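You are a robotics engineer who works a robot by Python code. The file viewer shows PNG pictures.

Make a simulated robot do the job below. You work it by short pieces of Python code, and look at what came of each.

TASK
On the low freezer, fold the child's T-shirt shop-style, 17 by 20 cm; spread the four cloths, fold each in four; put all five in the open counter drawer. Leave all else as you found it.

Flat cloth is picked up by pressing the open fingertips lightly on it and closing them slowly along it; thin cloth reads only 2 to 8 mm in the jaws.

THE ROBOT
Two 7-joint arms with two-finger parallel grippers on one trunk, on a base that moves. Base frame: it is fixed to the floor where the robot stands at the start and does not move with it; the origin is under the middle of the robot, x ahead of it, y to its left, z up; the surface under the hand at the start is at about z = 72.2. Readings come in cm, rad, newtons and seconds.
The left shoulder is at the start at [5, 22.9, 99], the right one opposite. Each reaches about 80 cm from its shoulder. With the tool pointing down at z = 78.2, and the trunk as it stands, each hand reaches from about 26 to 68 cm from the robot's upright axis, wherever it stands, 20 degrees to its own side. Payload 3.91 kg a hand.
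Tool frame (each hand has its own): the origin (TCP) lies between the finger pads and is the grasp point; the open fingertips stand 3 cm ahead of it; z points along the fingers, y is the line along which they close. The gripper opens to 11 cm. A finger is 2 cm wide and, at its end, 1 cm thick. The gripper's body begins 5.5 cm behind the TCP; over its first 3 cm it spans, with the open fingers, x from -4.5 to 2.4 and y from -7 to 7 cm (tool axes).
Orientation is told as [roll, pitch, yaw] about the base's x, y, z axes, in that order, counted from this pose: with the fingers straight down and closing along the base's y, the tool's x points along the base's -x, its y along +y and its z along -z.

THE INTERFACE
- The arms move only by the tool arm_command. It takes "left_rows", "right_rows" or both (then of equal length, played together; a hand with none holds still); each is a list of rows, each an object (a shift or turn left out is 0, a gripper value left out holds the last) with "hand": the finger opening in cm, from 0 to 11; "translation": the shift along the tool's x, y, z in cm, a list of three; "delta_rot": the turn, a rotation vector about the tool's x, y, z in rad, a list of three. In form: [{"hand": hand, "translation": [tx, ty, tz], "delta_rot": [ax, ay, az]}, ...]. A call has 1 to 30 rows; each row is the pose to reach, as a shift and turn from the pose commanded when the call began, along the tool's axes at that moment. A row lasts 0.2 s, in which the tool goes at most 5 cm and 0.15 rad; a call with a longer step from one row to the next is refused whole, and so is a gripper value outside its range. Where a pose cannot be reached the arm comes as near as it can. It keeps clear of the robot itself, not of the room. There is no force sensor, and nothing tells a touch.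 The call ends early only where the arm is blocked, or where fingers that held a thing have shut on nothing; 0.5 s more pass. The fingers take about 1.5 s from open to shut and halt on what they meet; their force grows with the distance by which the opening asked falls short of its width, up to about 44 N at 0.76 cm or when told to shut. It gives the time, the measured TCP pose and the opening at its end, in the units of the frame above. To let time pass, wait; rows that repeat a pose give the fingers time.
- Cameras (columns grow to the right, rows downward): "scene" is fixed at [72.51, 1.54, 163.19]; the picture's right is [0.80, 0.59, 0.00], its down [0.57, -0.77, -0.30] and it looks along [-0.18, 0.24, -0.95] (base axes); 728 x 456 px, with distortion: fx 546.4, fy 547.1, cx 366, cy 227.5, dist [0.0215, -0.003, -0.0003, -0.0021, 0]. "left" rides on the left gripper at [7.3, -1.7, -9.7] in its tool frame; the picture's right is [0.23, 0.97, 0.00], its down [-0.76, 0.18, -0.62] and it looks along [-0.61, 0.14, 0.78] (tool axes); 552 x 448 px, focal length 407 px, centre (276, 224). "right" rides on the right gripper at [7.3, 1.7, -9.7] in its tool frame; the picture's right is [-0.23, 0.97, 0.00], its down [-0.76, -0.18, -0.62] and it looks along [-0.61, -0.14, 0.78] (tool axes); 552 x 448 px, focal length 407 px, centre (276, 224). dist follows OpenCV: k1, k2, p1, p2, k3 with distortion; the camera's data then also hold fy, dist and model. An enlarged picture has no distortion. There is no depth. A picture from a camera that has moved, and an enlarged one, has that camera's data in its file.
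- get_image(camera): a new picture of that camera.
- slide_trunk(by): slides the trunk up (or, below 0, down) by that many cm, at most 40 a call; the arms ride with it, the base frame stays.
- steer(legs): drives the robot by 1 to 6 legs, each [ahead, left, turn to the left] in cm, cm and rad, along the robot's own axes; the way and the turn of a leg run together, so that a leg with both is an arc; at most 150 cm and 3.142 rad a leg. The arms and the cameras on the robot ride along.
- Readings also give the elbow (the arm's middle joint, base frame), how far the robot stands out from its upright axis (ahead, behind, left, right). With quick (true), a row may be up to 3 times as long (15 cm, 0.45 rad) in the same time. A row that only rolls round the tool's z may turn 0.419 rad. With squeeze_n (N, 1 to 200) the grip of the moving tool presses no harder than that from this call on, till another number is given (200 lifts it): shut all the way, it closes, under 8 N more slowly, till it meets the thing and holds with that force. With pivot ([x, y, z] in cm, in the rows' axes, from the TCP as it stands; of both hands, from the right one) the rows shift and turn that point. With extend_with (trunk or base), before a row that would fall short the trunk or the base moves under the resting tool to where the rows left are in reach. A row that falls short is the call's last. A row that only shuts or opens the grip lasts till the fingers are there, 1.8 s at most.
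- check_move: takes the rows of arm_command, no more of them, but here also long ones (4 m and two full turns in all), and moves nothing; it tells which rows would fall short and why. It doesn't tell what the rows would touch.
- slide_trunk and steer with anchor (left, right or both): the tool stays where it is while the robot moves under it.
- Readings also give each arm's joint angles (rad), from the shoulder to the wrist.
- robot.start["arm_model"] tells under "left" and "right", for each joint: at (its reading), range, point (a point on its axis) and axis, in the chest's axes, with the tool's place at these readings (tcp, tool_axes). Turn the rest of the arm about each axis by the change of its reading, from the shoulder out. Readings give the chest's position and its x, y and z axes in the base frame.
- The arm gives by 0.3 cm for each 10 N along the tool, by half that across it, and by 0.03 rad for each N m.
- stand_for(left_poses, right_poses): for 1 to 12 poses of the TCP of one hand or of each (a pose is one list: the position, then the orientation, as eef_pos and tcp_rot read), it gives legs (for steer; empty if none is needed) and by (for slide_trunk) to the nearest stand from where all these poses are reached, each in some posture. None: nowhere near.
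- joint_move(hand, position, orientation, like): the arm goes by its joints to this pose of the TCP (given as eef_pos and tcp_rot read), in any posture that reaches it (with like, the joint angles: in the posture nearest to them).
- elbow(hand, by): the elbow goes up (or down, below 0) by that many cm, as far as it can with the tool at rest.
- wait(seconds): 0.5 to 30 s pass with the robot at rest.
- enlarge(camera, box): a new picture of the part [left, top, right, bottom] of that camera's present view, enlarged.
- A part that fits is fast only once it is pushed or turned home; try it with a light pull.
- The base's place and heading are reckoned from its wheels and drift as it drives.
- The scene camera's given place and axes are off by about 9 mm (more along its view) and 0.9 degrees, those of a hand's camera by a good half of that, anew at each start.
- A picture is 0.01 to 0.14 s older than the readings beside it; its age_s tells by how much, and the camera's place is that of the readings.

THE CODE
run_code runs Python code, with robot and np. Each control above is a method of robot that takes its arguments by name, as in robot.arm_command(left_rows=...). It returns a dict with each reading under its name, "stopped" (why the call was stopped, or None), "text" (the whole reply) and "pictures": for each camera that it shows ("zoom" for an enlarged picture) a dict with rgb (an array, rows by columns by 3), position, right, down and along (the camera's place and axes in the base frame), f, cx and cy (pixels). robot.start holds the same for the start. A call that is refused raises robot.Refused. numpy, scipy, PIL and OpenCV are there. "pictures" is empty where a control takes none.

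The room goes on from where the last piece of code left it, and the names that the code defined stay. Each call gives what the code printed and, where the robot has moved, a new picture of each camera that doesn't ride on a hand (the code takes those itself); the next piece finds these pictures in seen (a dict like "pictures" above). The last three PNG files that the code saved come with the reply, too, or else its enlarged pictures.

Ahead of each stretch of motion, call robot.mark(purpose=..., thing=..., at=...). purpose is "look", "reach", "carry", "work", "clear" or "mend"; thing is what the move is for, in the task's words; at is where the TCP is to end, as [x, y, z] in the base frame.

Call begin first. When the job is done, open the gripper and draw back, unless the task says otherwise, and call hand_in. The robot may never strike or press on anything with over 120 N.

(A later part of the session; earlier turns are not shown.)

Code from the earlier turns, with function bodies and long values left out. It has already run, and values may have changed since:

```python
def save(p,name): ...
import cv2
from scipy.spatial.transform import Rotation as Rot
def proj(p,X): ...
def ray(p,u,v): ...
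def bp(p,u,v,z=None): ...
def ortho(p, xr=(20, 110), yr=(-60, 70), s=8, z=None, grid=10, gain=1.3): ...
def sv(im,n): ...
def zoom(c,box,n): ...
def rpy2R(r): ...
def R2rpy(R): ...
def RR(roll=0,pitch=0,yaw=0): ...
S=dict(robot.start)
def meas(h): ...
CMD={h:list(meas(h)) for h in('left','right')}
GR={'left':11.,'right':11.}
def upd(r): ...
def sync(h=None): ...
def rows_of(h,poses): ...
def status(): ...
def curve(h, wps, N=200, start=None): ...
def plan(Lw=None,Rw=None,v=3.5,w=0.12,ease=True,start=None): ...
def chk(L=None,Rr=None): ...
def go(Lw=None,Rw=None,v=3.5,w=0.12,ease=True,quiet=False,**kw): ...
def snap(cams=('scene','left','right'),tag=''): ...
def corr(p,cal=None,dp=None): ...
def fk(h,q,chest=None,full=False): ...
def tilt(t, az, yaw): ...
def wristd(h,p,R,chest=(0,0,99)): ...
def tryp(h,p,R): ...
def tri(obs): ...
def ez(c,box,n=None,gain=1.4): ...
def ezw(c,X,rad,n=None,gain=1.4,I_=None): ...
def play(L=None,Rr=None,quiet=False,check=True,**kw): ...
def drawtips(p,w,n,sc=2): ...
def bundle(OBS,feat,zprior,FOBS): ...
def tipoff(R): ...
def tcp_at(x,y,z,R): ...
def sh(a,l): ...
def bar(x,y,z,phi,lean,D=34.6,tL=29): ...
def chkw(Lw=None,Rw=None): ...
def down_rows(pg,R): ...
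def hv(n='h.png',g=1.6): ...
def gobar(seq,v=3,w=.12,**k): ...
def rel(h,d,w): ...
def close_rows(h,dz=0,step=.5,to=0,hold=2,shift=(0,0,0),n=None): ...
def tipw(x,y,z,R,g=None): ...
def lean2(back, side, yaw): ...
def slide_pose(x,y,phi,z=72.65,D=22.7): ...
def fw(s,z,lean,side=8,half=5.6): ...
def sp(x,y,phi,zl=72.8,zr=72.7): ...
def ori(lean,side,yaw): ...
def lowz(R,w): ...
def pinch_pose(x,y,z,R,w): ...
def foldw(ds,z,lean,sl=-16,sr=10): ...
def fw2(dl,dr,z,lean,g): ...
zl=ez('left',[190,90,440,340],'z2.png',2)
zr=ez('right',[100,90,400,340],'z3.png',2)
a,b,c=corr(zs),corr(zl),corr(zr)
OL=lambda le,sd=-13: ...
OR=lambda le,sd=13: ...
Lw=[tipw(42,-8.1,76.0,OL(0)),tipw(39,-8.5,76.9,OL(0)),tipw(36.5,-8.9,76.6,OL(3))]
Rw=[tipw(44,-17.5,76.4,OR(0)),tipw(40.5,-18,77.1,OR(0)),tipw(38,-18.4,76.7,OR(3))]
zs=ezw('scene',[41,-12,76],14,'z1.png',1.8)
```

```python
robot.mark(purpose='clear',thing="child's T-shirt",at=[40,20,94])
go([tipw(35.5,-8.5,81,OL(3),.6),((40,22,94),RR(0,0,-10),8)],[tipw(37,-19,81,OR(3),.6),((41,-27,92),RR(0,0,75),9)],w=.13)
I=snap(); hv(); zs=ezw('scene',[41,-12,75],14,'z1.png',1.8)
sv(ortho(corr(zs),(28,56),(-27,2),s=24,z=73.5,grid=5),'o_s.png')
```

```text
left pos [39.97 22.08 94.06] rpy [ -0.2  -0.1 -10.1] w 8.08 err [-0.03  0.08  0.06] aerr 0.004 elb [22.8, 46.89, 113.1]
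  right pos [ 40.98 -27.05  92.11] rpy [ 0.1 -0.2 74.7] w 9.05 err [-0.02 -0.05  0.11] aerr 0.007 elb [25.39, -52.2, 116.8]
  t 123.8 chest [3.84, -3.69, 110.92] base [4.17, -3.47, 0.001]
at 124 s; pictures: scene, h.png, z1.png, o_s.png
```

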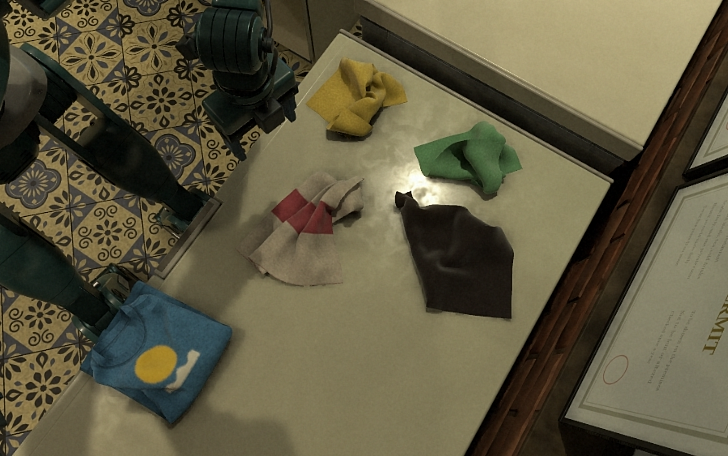

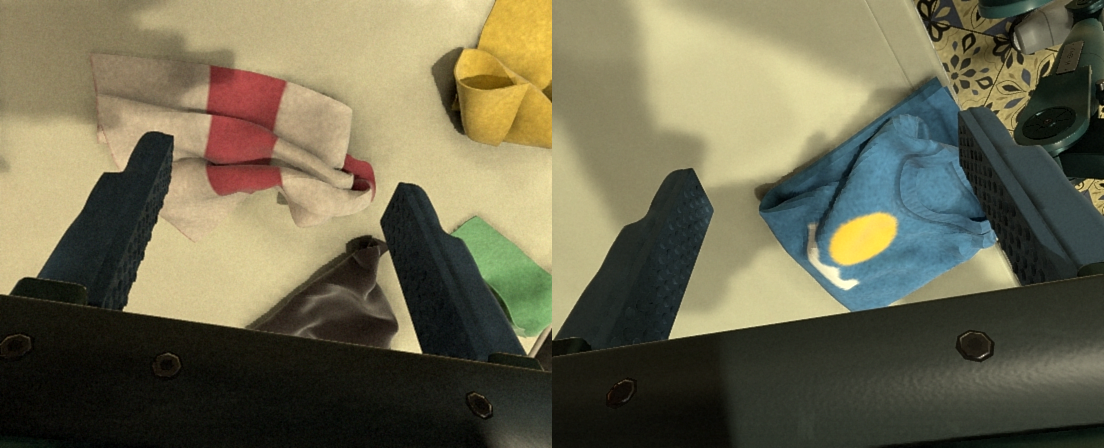

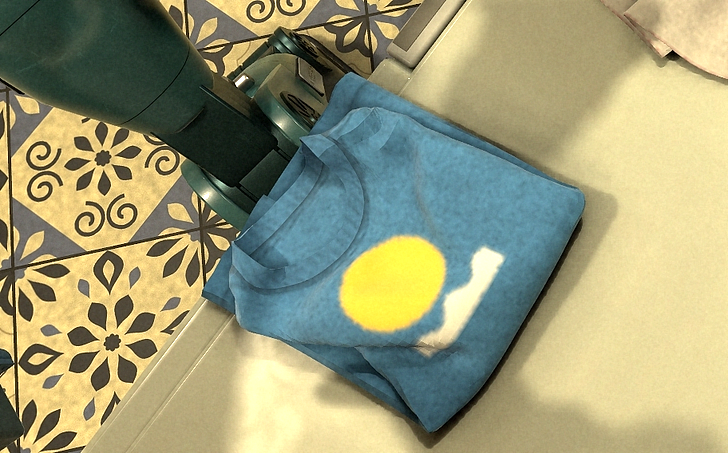

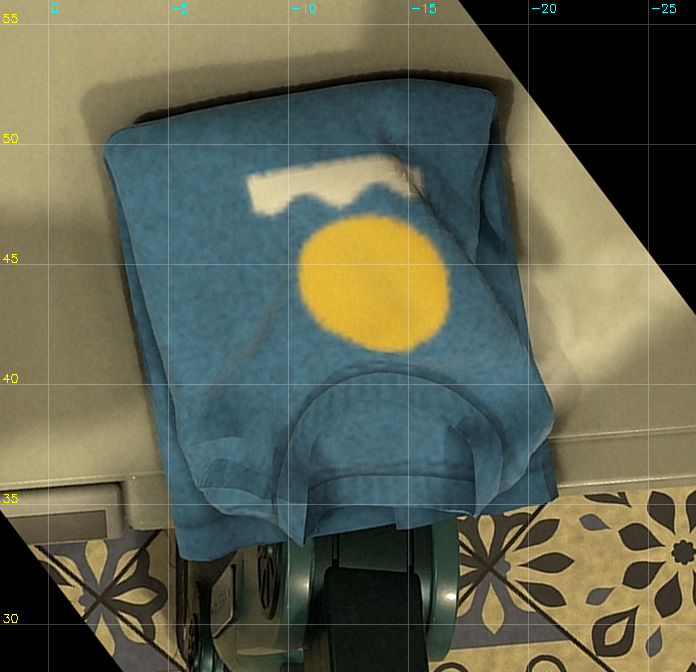

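```python
zr=ez('right',[190,60,460,320],'z2.png',1.7)
zs=ezw('scene',[41,-12,75],14,'z1.png',1.8)
```

```text
at 124 s; pictures: z2.png, z1.png
```

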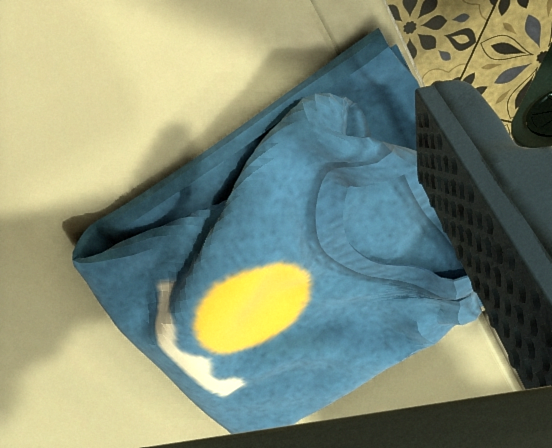

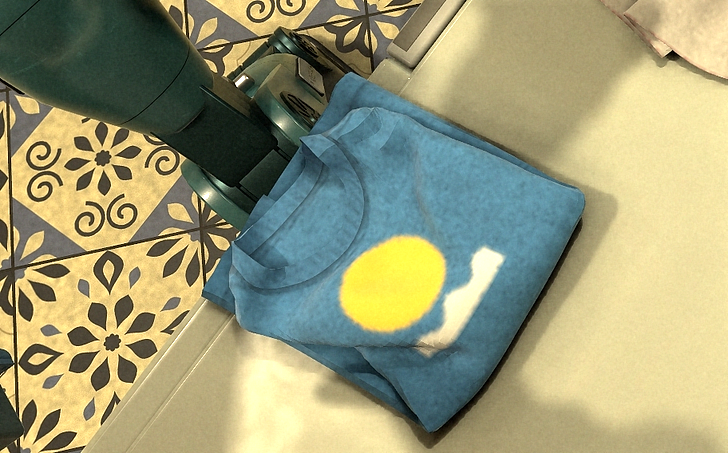

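```python
a,c=corr(zs),corr(zr)
pts={}
for nme,o in dict(spineR=[(a,432,432),(c,73,259)],hemR=[(a,202,296),(c,379,29)],sun=[(a,392,283),(c,252,308)],barL=[(a,503,254),(c,234,396)],barR=[(a,424,357),(c,158,283)],neckR=[(a,286,266),(c,384,162)],shR=[(a,240,325),(c,312,97)]).items():
    X,e=tri(o); pts[nme]=X; print(nme,np.round(X,2),e)
o=np.array([(202,296,73),(350,72,73.3),(584,200,74.5),(432,432,74),(490,380,74.5),(560,262,74.5),(230,247,75.5),(301,139,75.5),(237,320,75)])
Q=np.array([bp(a,*x)[:2] for x in o],np.float32); print(Q,cv2.minAreaRect(Q))
```

```text
spineR [ 52.25 -18.3   74.37] [0.09, 0.09]
hemR [ 35.4  -21.31  73.39] [0.06, 0.06]
sun [ 45.2  -13.11  76.66] [0.02, 0.02]
barL [49.02 -7.78 76.25] [0.22, 0.22]
barR [ 49.12 -15.38  74.92] [0.04, 0.04]
neckR [ 37.85 -16.45  74.28] [0.69, 0.69]
shR [ 38.9  -20.7   74.82] [0.1, 0.1]
[[ 35.175507  -21.38989  ]
 [ 32.722675   -5.585612 ]
 [ 50.537228   -2.5863156]
 [ 52.234135  -18.451399 ]
 [ 53.104336  -14.073449 ]
 [ 51.854282   -6.3303423]
 [ 35.483322  -17.67408  ]
 [ 34.253204  -10.3272085]
 [ 38.71225   -20.599245 ]] ((43.190250396728516, -11.931888580322266), (18.947566986083984, 15.992171287536621), 9.55681324005127)
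at 124 s; pictures: none, as the robot has not moved
```

```python
zs=ezw('scene',[49,19,73],14,'z1.png',1.5); zl=ez('left',[70,20,400,270],'z2.png',1.5)
z2=ezw('scene',[60,38,73],27,'z3.png',1.6)
```

```text
at 124 s; pictures: z1.png, z2.png, z3.png
```

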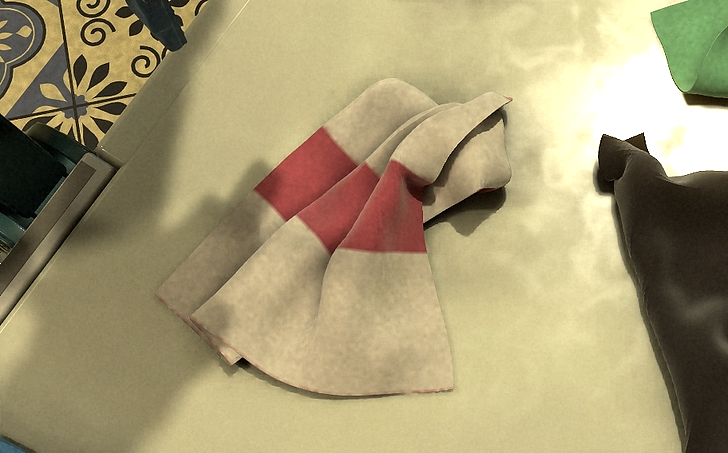

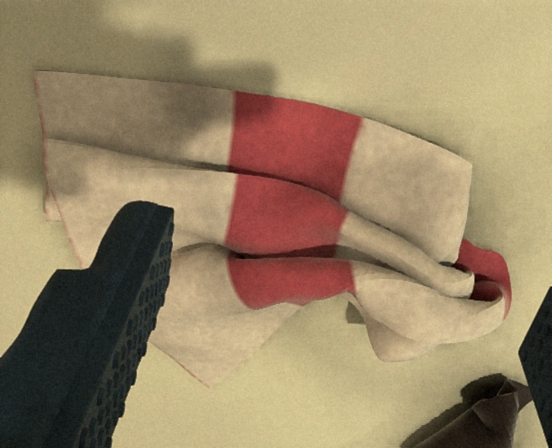

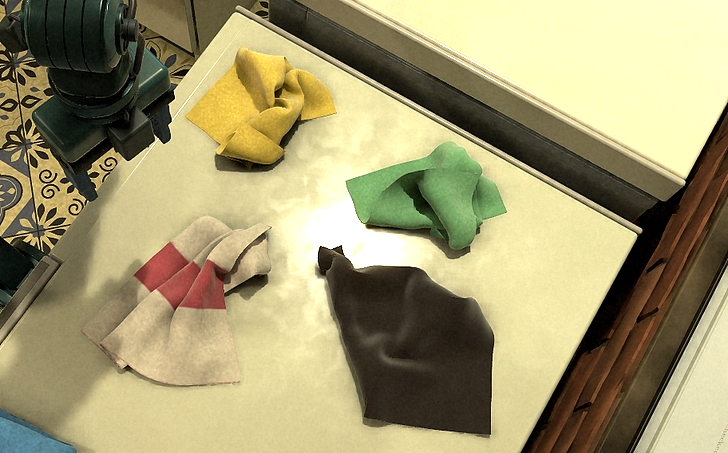

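```python
a,b=corr(zs),corr(zl)
for nme,o in dict(A=[(a,156,294),(b,33,70)],B=[(a,454,390),(b,209,388)],pl=[(a,190,318),(b,46,139)],s1=[(a,253,188),(b,236,91)],s2=[(a,323,126),(b,363,116)]).items():
    X,e=tri(o); print(nme,np.round(X,2),e, np.round(bp(*o[0],72.3),2))
sv(ortho(a,(36,64),(3,35),s=24,z=72.3,grid=2),'o_s.png')
```

```text
A [41.39  8.06 72.33] [0.01, 0.01] [41.39  8.07 72.3 ]
B [59.6  14.42 72.36] [0.07, 0.07] [59.57 14.37 72.3 ]
pl [44.25  8.16 72.91] [0.04, 0.04] [44.03  8.17 72.3 ]
s1 [41.77 16.93 72.46] [0.05, 0.05] [41.7  16.91 72.3 ]
s2 [42.61 22.73 72.48] [0.01, 0.01] [42.55 22.78 72.3 ]
at 124 s; pictures: o_s.png
```

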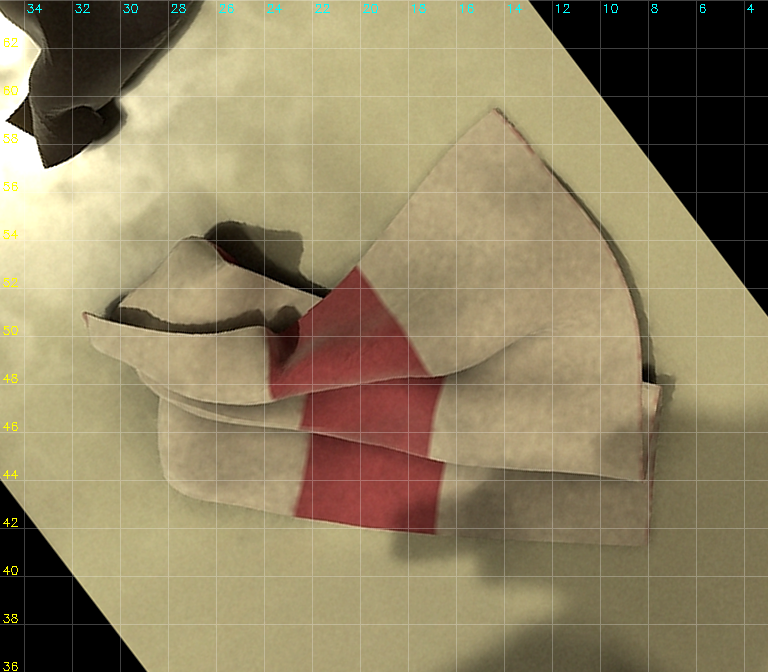

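```python
robot.mark(purpose='reach',thing='striped cloth',at=[57.2,14.9,75.4])
gL=np.array([57.2,14.85]); gR=np.array([42.7,10.05]); RL=RR(0,0,45.5); RRt=RR(0,0,-1)
pL=pinch_pose(*gL,72.35,RL,3.2); pR=pinch_pose(*gR,72.35,RRt,3.2)
go([((52,21,90),RR(0,0,25),5),(pL+[0,0,4.5],RL,3.2)],[((41,-4,89),RR(0,0,25),5),(pR+[0,0,4.5],RRt,3.2)],w=.13)
I=snap(); hv()
def near(c,g,rad=6,z=72.3,s=40):
    im=ortho(corr(I[c]),(g[0]-rad,g[0]+rad),(g[1]-rad,g[1]+rad),s=s,z=z,grid=1,gain=1.5); cv2.drawMarker(im,(int(rad*s),int(rad*s)),(255,0,0),0,14,1); return im
sv(np.hstack([near('left',gL),near('right',gR)]),'n.png')
```

```text
left pos [57.1  14.78 79.85] rpy [-0.2 -0.2 45.5] w 3.35 err [-0.1  -0.07  0.05] aerr 0.005 elb [35.8, 34.2, 107.6]
  right pos [42.67 10.08 79.96] rpy [ 0.1  0.1 -1.2] w 3.35 err [-0.03  0.03  0.16] aerr 0.005 elb [38.5, -17.3, 110.6]
  t 127.0 chest [3.84, -3.7, 111.03] base [4.17, -3.47, 0.001]
at 127 s; pictures: scene, h.png, n.png
```

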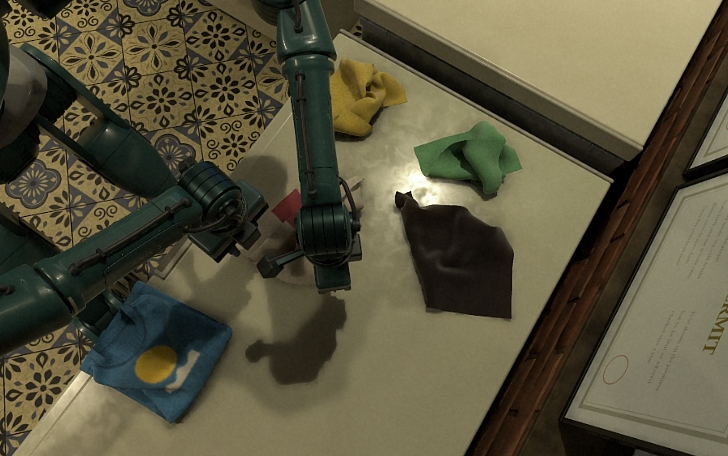

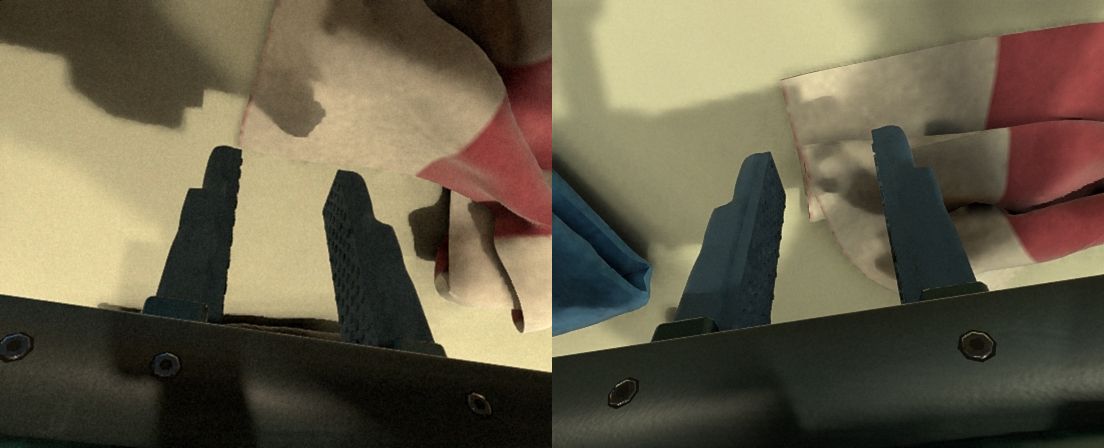

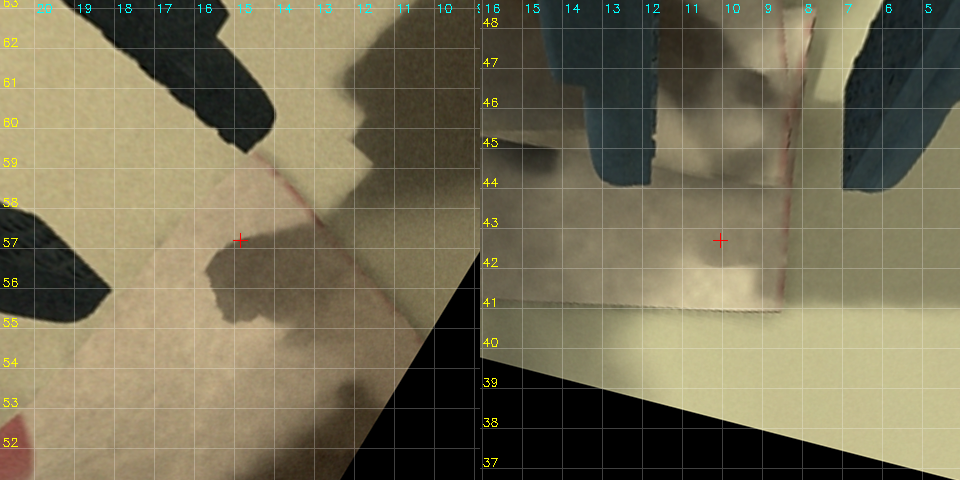

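```python
def touch(pL=None,pR=None,want=.17,RL=None,RR_=None):
    # last centimetres down, then even out the pressure while starting to close
    Lw=[(pL+[0,0,.9],RL)] if pL is not None else None; Rw=[(pR+[0,0,.9],RR_)] if pR is not None else None
    L,Rr=plan(Lw,Rw,v=2.5)
    play(L+down_rows(pL,L[-1][1]) if L else None,Rr+down_rows(pR,Rr[-1][1]) if Rr else None)
def press_err(h): return meas(h)[0][2]-CMD[h][0][2]
def pinch(hands=('left','right'),want=.2,shift={},step=.5):
    n=max(int(np.ceil(GR[h]/step)) for h in hands); T={}
    for h in hands:
        e=press_err(h); dz=float(np.clip(e-want,-.25,.3)); print(h,'press %.2f'%e,'dz %.2f'%dz)
        T[h]=close_rows(h,dz=dz,n=n,shift=shift.get(h,(0,0,0)),hold=1)
        if dz<-.08: T[h]=[rel(h,[0,0,dz],None)]+T[h]
    m=max(len(t) for t in T.values())
    for h in T: T[h]=[T[h][0]]*(m-len(T[h]))+T[h]
    play(T.get('left'),T.get('right'))
pL+=[-.1,.25,.03]; pR+=[-.45,.4,.03]
touch(pL,pR)
pinch()
I=snap(); hv()
```

```text
left pos [57.13 15.08 75.6 ] rpy [-0.2 -0.1 45.5] w 3.04 err [ 0.03 -0.02  0.27] aerr 0.004 elb [35.91, 33.5, 105.3]
  right pos [42.25 10.47 75.56] rpy [ 0.1  0.  -1.2] w 3.06 err [0.   0.02 0.23] aerr 0.004 elb [38.01, -16.5, 107.12]
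  t 128.5 chest [3.8, -3.68, 110.9] base [4.17, -3.47, 0.001]
left press 0.27 dz 0.07
right press 0.23 dz 0.03
  left pos [57.07 15.03 75.61] rpy [-0.3 -0.2 45.6] w 0.0 err [-0.03 -0.07  0.21] aerr 0.007 elb [35.9, 33.5, 105.58]
  right pos [42.26 10.48 75.61] rpy [ 0.   0.1 -1.1] w 0.0 err [0.01 0.03 0.25] aerr 0.003 elb [38.0, -16.51, 107.21]
  t 136.4 chest [3.83, -3.7, 111.13] base [4.17, -3.47, 0.001]
at 136 s; pictures: scene, h.png
```

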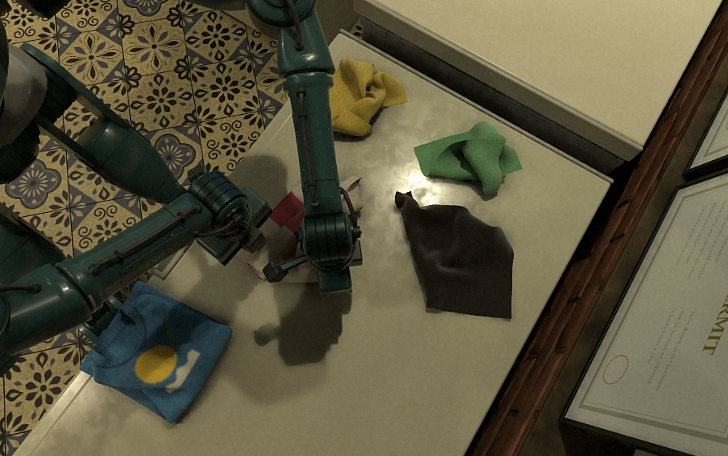

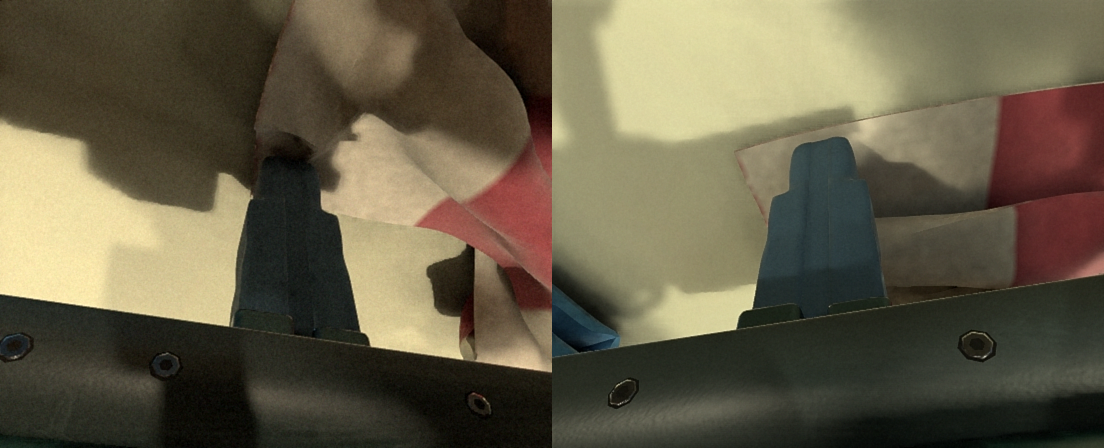

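```python
ez('left',[200,70,400,240],'z1.png',2); ez('right',[160,80,360,240],'z2.png',2)
sv(np.hstack([near('left',gL),near('right',gR)]),'n.png')
```

```text
at 136 s; pictures: z1.png, z2.png, n.png
```

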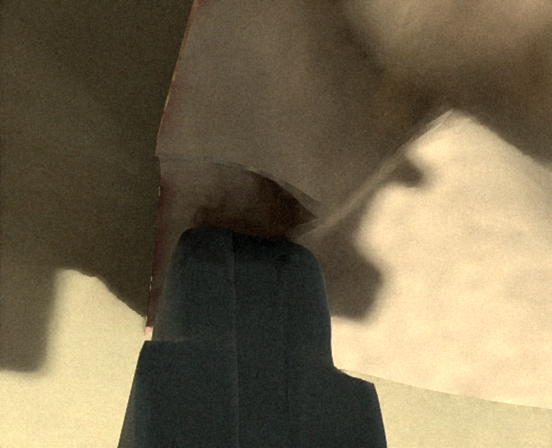

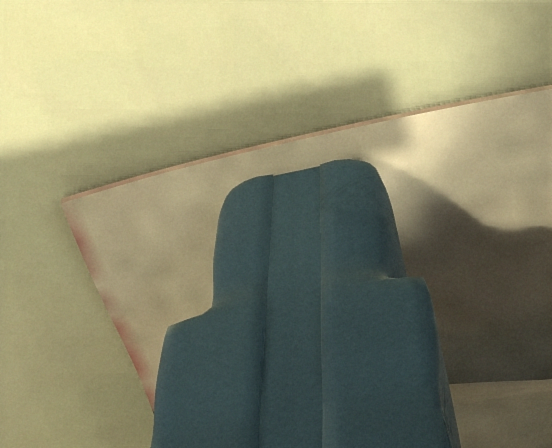

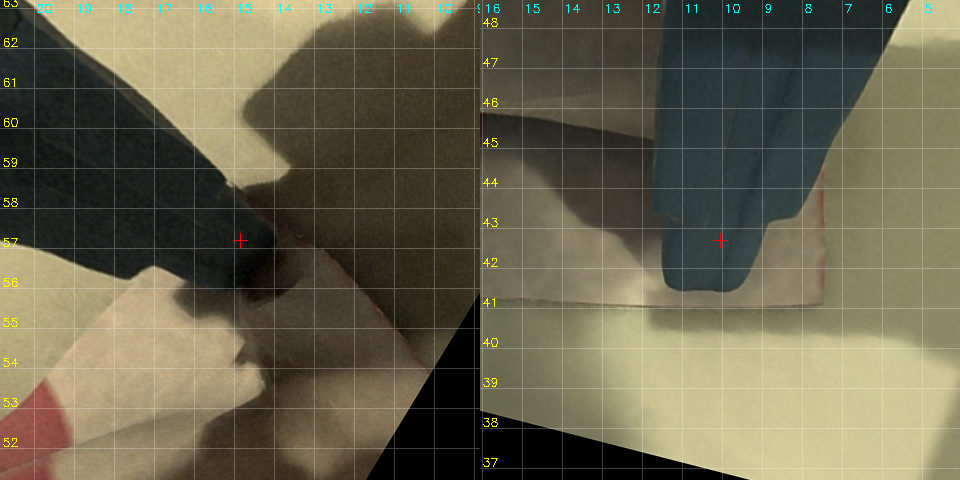

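```python
robot.mark(purpose='mend',thing='striped cloth',at=[56.3,15.8,75.4])
L=[rel('left',[0,0,.8],None),rel('left',[0,0,2],None),rel('left',[0,0,2.5],None)]
Rr=[rel('right',[0,0,.8],None),rel('right',[0,.3,1.6],2.5),rel('right',[0,.7,2],5.2)]
play(L,Rr)
I=snap(); hv(); sv(np.hstack([near('left',gL),near('right',gR)]),'n.png')
```

```text
left pos [57.11 15.06 78.02] rpy [-0.4 -0.2 45.6] w 0.0 err [ 0.01 -0.04  0.12] aerr 0.008 elb [35.7, 34.11, 106.71]
  right pos [42.21 11.2  77.56] rpy [ 0.1  0.1 -1.2] w 5.2 err [-0.04  0.05  0.2 ] aerr 0.005 elb [38.0, -16.2, 108.19]
  t 137.5 chest [3.85, -3.7, 111.13] base [4.17, -3.47, 0.001]
at 137 s; pictures: scene, h.png, n.png
```

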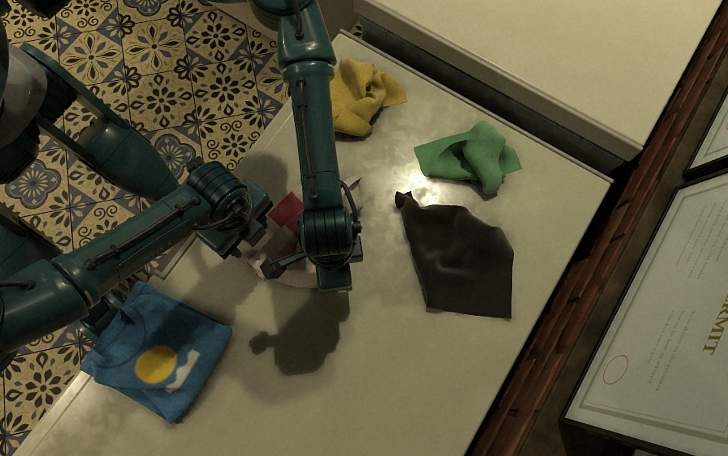

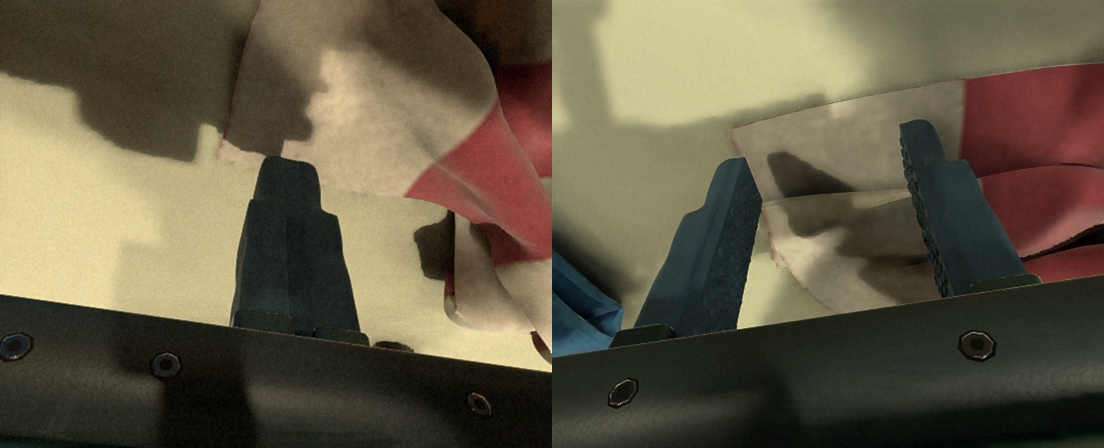

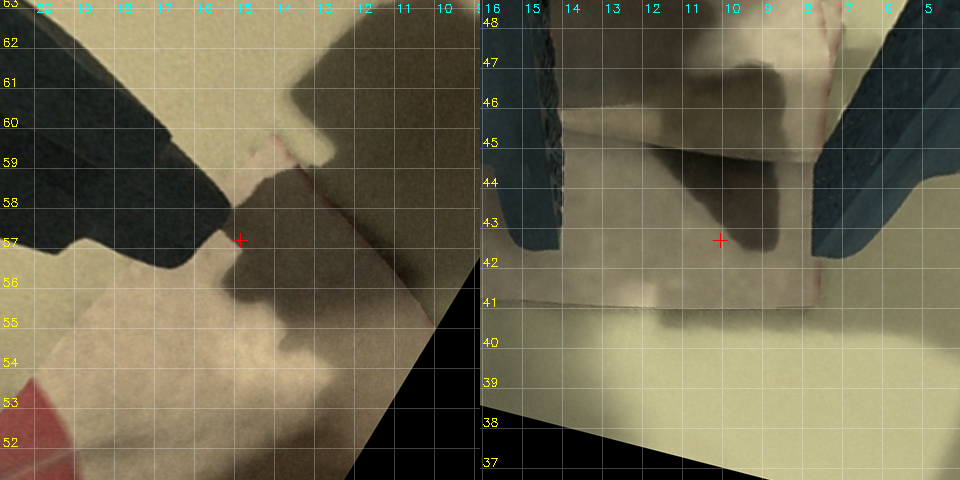

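```python
sync()
gL=np.array([56.27,15.6]); gR=np.array([42.3,11.3])
pL=pinch_pose(*gL,72.35,RL,5.2); pR=pinch_pose(*gR,72.35,RRt,5.2)
L,Rr=plan([(pL+[0,0,1.2],RL,5.2)],[(pR+[0,0,1.2],RRt,5.2)],v=2.5)
play(L+[(pL+[0,0,.9],RL,None)]+down_rows(pL,RL),Rr+[(pR+[0,0,.9],RRt,None)]+down_rows(pR,RRt))
T={}
for h in('left','right'):
    p,R=CMD[h]; dz=float(np.clip(press_err(h)-.25,-.25,.3)); T[h]=[(p+[0,0,dz],R,w) for w in(4.7,4.2,3.7,3.2,2.7)]
play(T['left'],T['right'])
I=snap(); hv()
```

```text
left pos [56.26 15.65 75.58] rpy [-0.   0.1 45.3] w 5.24 err [-0.01  0.05  0.28] aerr 0.004 elb [35.4, 34.3, 105.4]
  right pos [42.35 11.29 75.54] rpy [ 0.3 -0.1 -0.9] w 5.18 err [ 0.05 -0.01  0.24] aerr 0.006 elb [37.63, -15.79, 106.7]
  t 139.4 chest [3.76, -3.71, 111.18] base [4.16, -3.47, 0.001]
  left pos [56.36 15.61 75.6 ] rpy [ 0.   0.1 45.5] w 2.57 err [0.09 0.01 0.27] aerr 0.001 elb [35.49, 34.19, 105.61]
  right pos [42.3  11.36 75.54] rpy [ 0.1 -0.1 -1. ] w 2.63 err [0.   0.06 0.25] aerr 0.003 elb [37.61, -15.8, 106.61]
  t 141.6 chest [3.79, -3.72, 111.0] base [4.17, -3.47, 0.001]
at 142 s; pictures: scene, h.png
```

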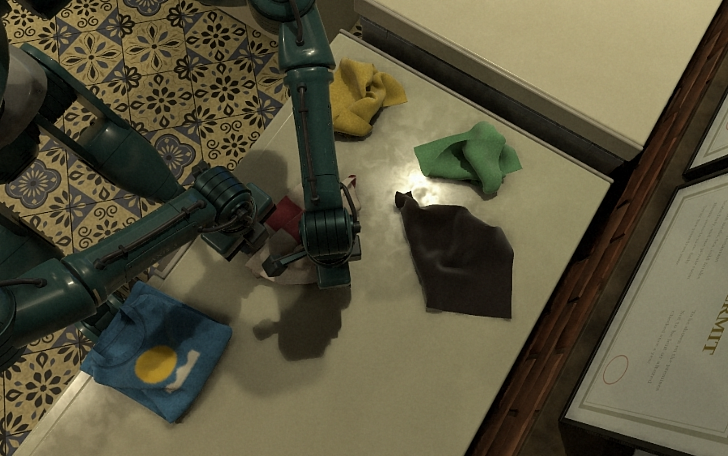

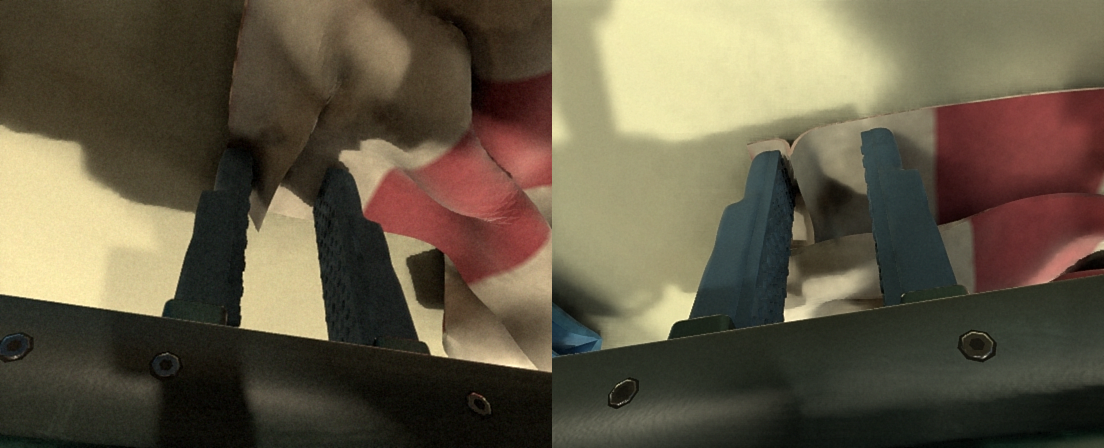

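```python
play(close_rows('left',n=5,hold=1),close_rows('right',n=5,hold=1))
assert S['left_gripper_width']>.05 and S['right_gripper_width']>.05
robot.mark(purpose='work',thing='striped cloth',at=[37,25.5,101])
def pair(x,y,z,phi,D,yl=None,yr=None,lean=0):
    u_=np.array([np.cos(np.radians(phi)),np.sin(np.radians(phi)),0]); M=np.array([x,y,z]); Q=Rot.from_rotvec(-np.radians(lean)*u_).as_matrix()
    return tipw(*(M+D/2*u_),Q@RR(0,0,phi if yl is None else yl)),tipw(*(M-D/2*u_),Q@RR(0,0,phi if yr is None else yr))
def gop(W,**k): return go([w[0] for w in W],[w[1] for w in W],**k)
gop([pair(49,14,80,20,16,42,5),pair(46,14.5,91,45,20,55,40),pair(40,13.5,98,90,23.5)],v=3,w=.12)
I=snap(); hv(); zs=ezw('scene',[40,13,88],22,'z1.png',1.6)
```

```text
left pos [56.34 15.62 75.59] rpy [ 0.3  0.3 45.6] w 0.23 err [0.07 0.02 0.26] aerr 0.007 elb [35.49, 34.1, 105.51]
  right pos [42.36 11.32 75.52] rpy [ 0.   0.  -1.1] w 0.23 err [0.06 0.02 0.23] aerr 0.002 elb [37.61, -15.8, 106.61]
  t 144.0 chest [3.76, -3.74, 111.0] base [4.17, -3.47, 0.001]
  left pos [ 40.19  25.34 101.04] rpy [ 0.4 -0.1 90.1] w 0.23 err [0.19 0.09 0.09] aerr 0.008 elb [20.71, 47.6, 115.42]
  right pos [ 40.08   1.67 100.93] rpy [ 0.   0.  90.2] w 0.23 err [ 0.08 -0.08 -0.02] aerr 0.003 elb [38.81, -28.31, 119.09]
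  t 148.0 chest [3.84, -3.7, 110.96] base [4.17, -3.47, 0.001]
at 149 s; pictures: scene, h.png, z1.png
```

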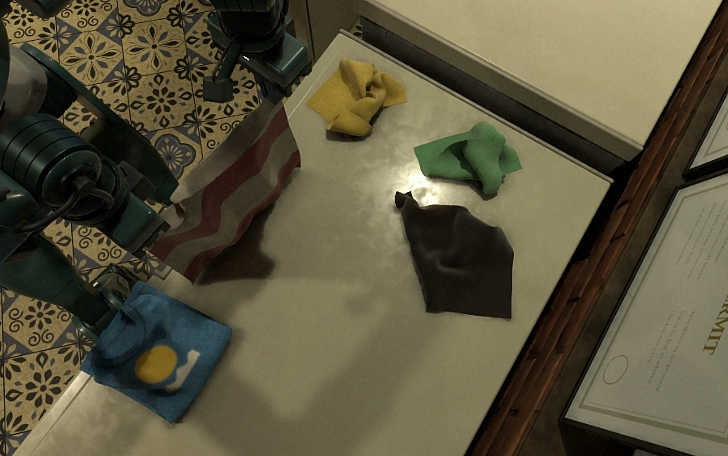

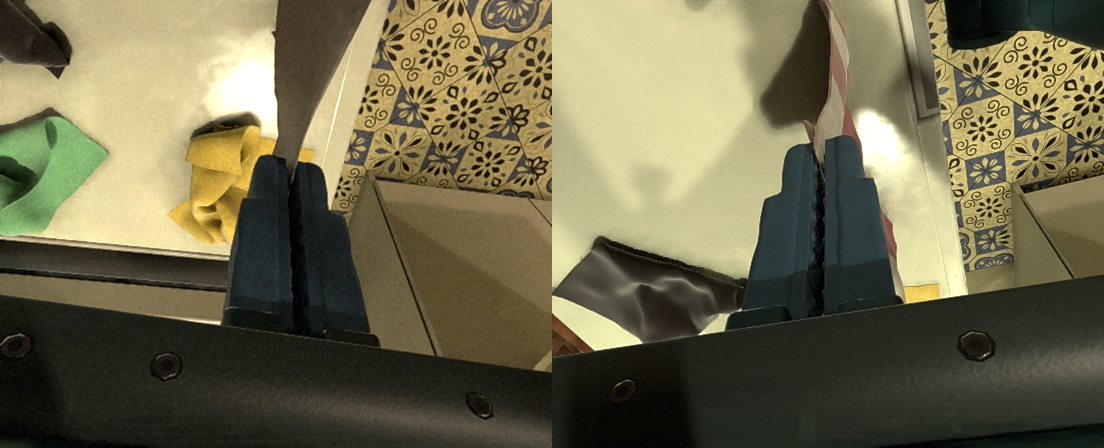

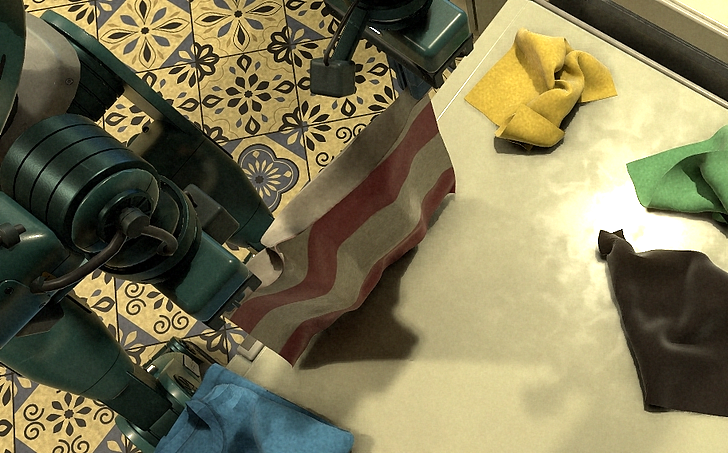

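```python
W=[pair(35,13.4,99,91,25.3),pair(32,13.4,98,91,25.7)]
W2=[pair(33,13.4,94,91,25.7),pair(43,13.4,84.5,91,25.7,lean=3),pair(52,13.4,75.5,91,25.7,lean=6),pair(56.3,13.4,73.1,91,25.7,lean=6)]
print(chkw([w[0] for w in W+W2],[w[1] for w in W+W2]))
gop(W,v=2.2)
I=snap(); hv(); zs=ezw('scene',[36,13,86],22,'z1.png',1.6)
```

```text
every row is in reach
  left pos [ 31.87  26.34 101.12] rpy [ 0.5  0.1 90.9] w 0.23 err [0.09 0.09 0.17] aerr 0.009 elb [14.3, 49.71, 113.31]
  right pos [ 32.28   0.53 100.91] rpy [ 0.   0.  90.8] w 0.23 err [ 0.06 -0.02 -0.04] aerr 0.003 elb [38.4, -28.91, 120.29]
  t 152.1 chest [3.84, -3.7, 110.92] base [4.17, -3.47, 0.001]
at 153 s; pictures: scene, h.png, z1.png
```

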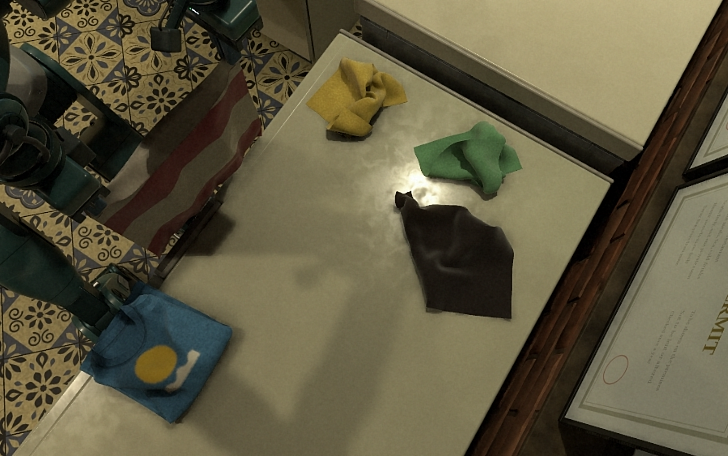

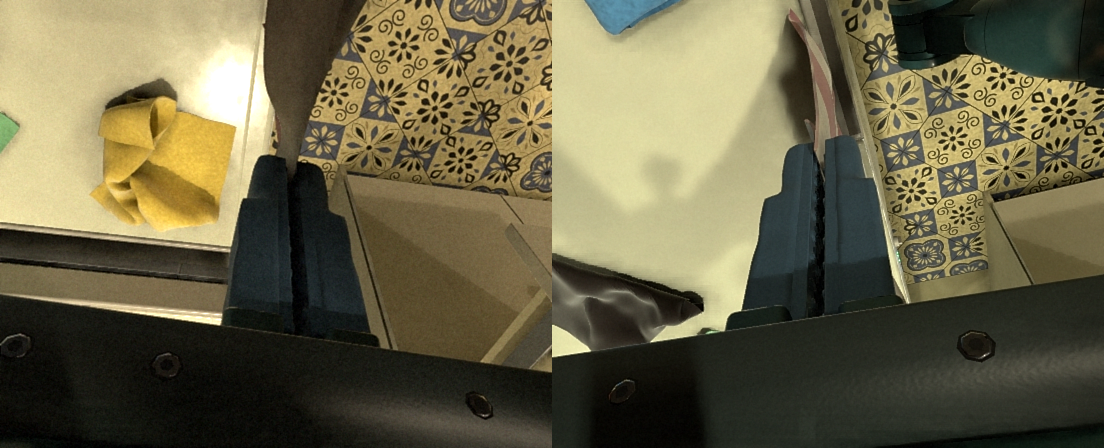

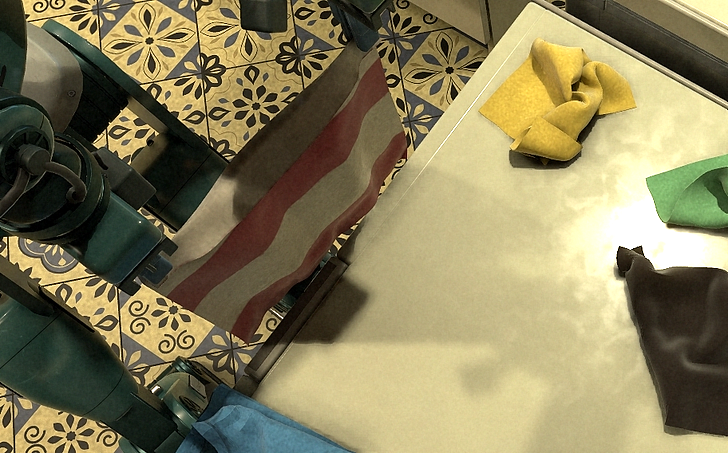

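```python
a,b,c=corr(zs),corr(I['left']),corr(I['right'])
X,e=tri([(a,247,345),(c,240,10)]); print(X,e)
for z in(72,73,74,75): print(z,bp(a,407,157,z))
def onx(p,u_,v_,x):
    d=ray(p,u_,v_); return p['position']+d*(x-p['position'][0])/d[0]
print([np.round(onx(a,*uv,32.2),1) for uv in[(170,240),(220,178),(270,120),(330,58),(375,48),(388,88),(400,122),(407,157),(160,290),(193,310),(228,333),(247,345)]])
```

```text
[34.42659504 -0.90706995 78.60031832] [0.23, 0.23]
72 [30.48253099 27.11822922 72.        ]
73 [30.94949696 26.83783142 73.        ]
74 [31.41646292 26.55743362 74.        ]
75 [31.88342888 26.27703582 75.        ]
[array([32.2,  2.5, 98. ]), array([32.2,  8.8, 99. ]), array([32.2, 15.1, 99.7]), array([32.2, 22.5, 99.7]), array([32.2, 27. , 95.7]), array([32.2, 26.9, 89.2]), array([32.2, 26.8, 82.6]), array([32.2, 26.1, 75.7]), array([32.2, -1.2, 93.9]), array([32.2, -1. , 87.5]), array([32.2, -0.9, 79.2]), array([32.2, -0.8, 73.9])]
at 153 s; pictures: none, as the robot has not moved
```

```python
W2=[pair(32.3,13.7,94.3,91,25.7),pair(35,13.7,91.5,91,25.7),pair(43,13.8,84,91,25.7,lean=3),pair(52,13.9,75.5,91,25.7,lean=6),pair(56.5,14,73.1,91,25.7,lean=6)]
gop(W2,v=2.4)
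I=snap(); hv('h0.png')
robot.mark(purpose='clear',thing='striped cloth',at=[60,20,88])
def release(d=(1,0,0),hands=('left','right'),w=4.5,push=.5,up=4):
    d=np.array(d,float); T={}
    for h in hands:
        T[h]=[rel(h,d*(ww/2+push*k)+[0,0,zz],ww) for ww,k,zz in((1.3,0,.1),(2.4,.3,.2),(3.5,.6,.3),(w,1,.6),(w,1.2,1.8),(w,1.2,up))]
    return T
T=release()
L2,R2=plan([((58,27,84),RR(0,0,70),5.2),((55,31,90),RR(0,0,20),5.2)],[((56,0,84),RR(0,0,70),5.2),((40,-3,90),RR(0,0,20),5.2)],start={h:T[h][-1] for h in T},w=.13)
play(T['left']+L2,T['right']+R2)
I=snap(); hv(); sv(ortho(corr(I['scene']),(28,72),(-8,38),s=18,z=72.3,grid=5),'o_s.png')
```

```text
left pos [55.9  26.82 76.01] rpy [-5.7 -0.1 90.7] w 0.23 err [-0.07 -0.02 -0.02] aerr 0.007 elb [30.67, 40.99, 107.41]
  right pos [56.45  1.13 76.02] rpy [-6.  0. 91.] w 0.23 err [ 0.03 -0.02 -0.01] aerr 0.000 elb [39.1, -22.8, 104.8]
  t 157.5 chest [3.83, -3.71, 110.9] base [4.17, -3.47, 0.001]
  left pos [55.13 30.97 89.98] rpy [ 0.3  0.3 19.9] w 5.2 err [ 0.13 -0.03 -0.02] aerr 0.007 elb [28.2, 43.4, 112.6]
  right pos [40.03 -3.03 90.01] rpy [ 0.3 -0.3 20. ] w 5.22 err [ 0.03 -0.03  0.01] aerr 0.007 elb [39.1, -32.7, 114.59]
  t 161.3 chest [3.84, -3.7, 110.88] base [4.17, -3.47, 0.001]
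at 161 s; pictures: scene, h0.png, h.png, o_s.png
```

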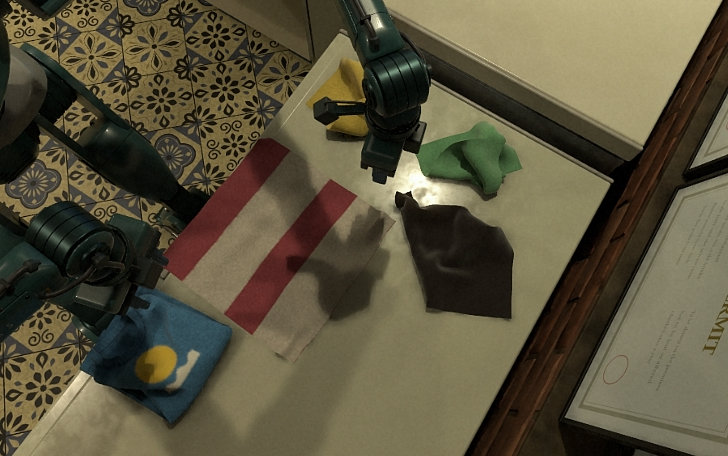

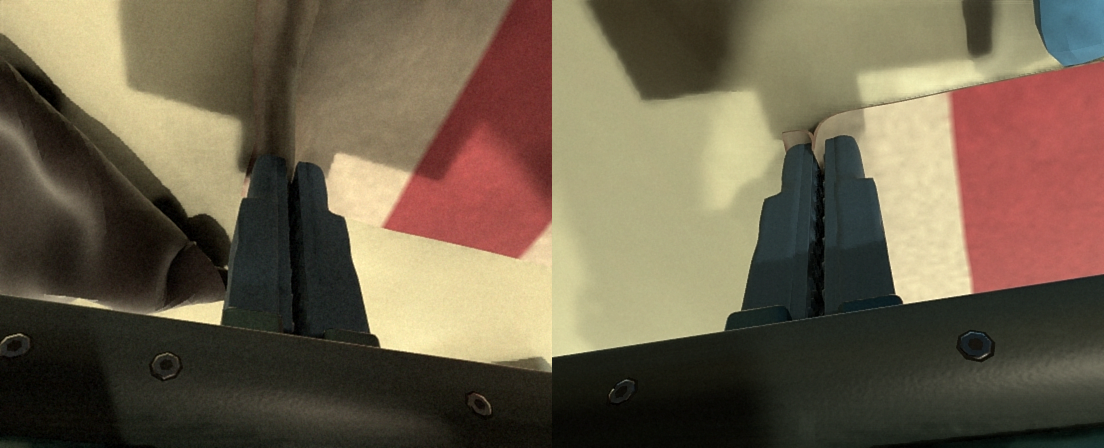

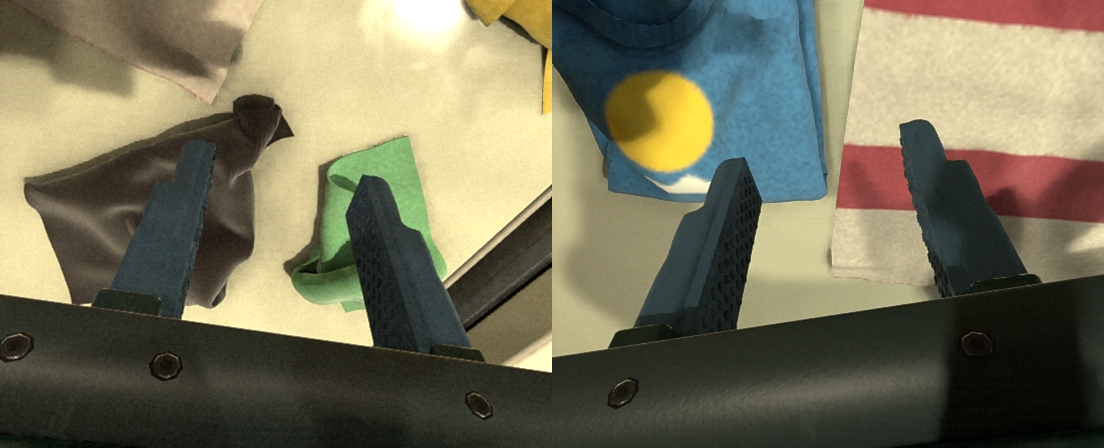

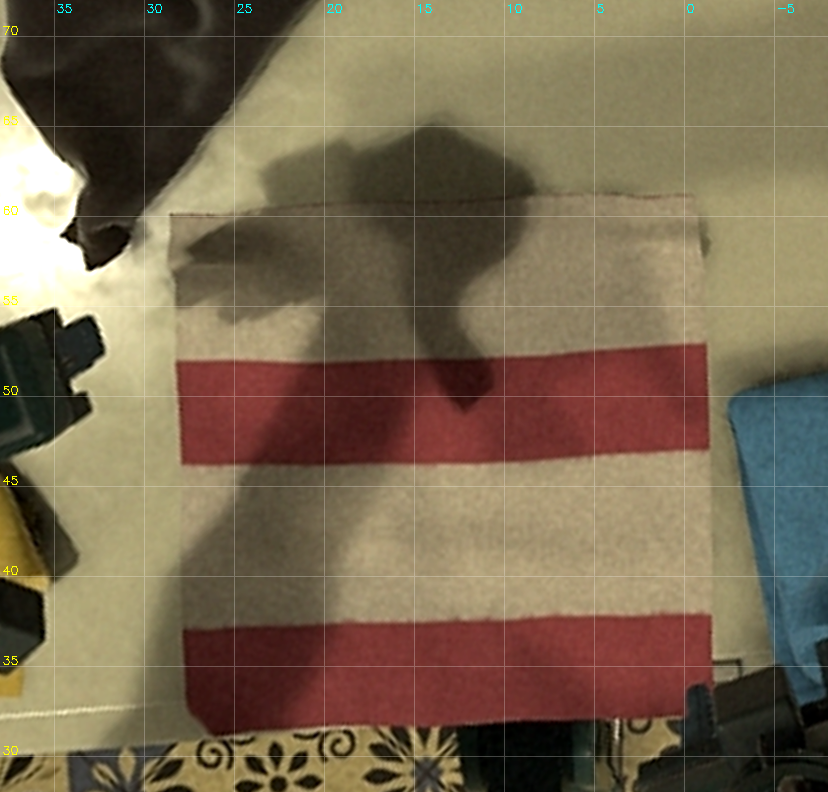

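```python
ezw('scene',[33,26,72.3],5,'z1.png',1.8)
cor=dict(FL=np.array([60.1,28.5]),FR=np.array([61.2,-.9]),NR=np.array([32.1,-1.5]),NL=np.array([31.0,27.7]))
mL=(cor['FL']+cor['NL'])/2; mR=(cor['FR']+cor['NR'])/2; e_=(mL-mR)/np.linalg.norm(mL-mR); phi=np.degrees(np.arctan2(e_[1],e_[0]))
gL=mL-1.4*e_; gR=mR+1.4*e_; print(gL,gR,phi)
robot.mark(purpose='reach',thing='striped cloth',at=[*gL,75.4])
RL=RRt=RR(0,0,phi)
pL=pinch_pose(*gL,72.35,RL,5.2); pR=pinch_pose(*gR,72.35,RRt,5.2)
go([(pL+[0,0,4.5],RL,5.2)],[(pR+[0,0,4.5],RRt,5.2)],w=.13); sync()
I=snap(); sv(np.hstack([near('left',gL),near('right',gR)]),'n.png')
```

```text
[45.60252273 26.70098557] [46.59747727  0.19901443] 92.15002635103863
  left pos [45.61 26.79 79.79] rpy [ 0.4 -0.1 92. ] w 5.2 err [ 0.01  0.09 -0.01] aerr 0.008 elb [24.99, 45.7, 109.6]
  right pos [46.61  0.19 79.69] rpy [ 0.  -0.2 92.2] w 5.22 err [ 0.01 -0.01 -0.11] aerr 0.004 elb [39.79, -27.48, 108.33]
  t 164.0 chest [3.84, -3.68, 111.31] base [4.17, -3.47, 0.001]
at 164 s; pictures: scene, z1.png, n.png
```

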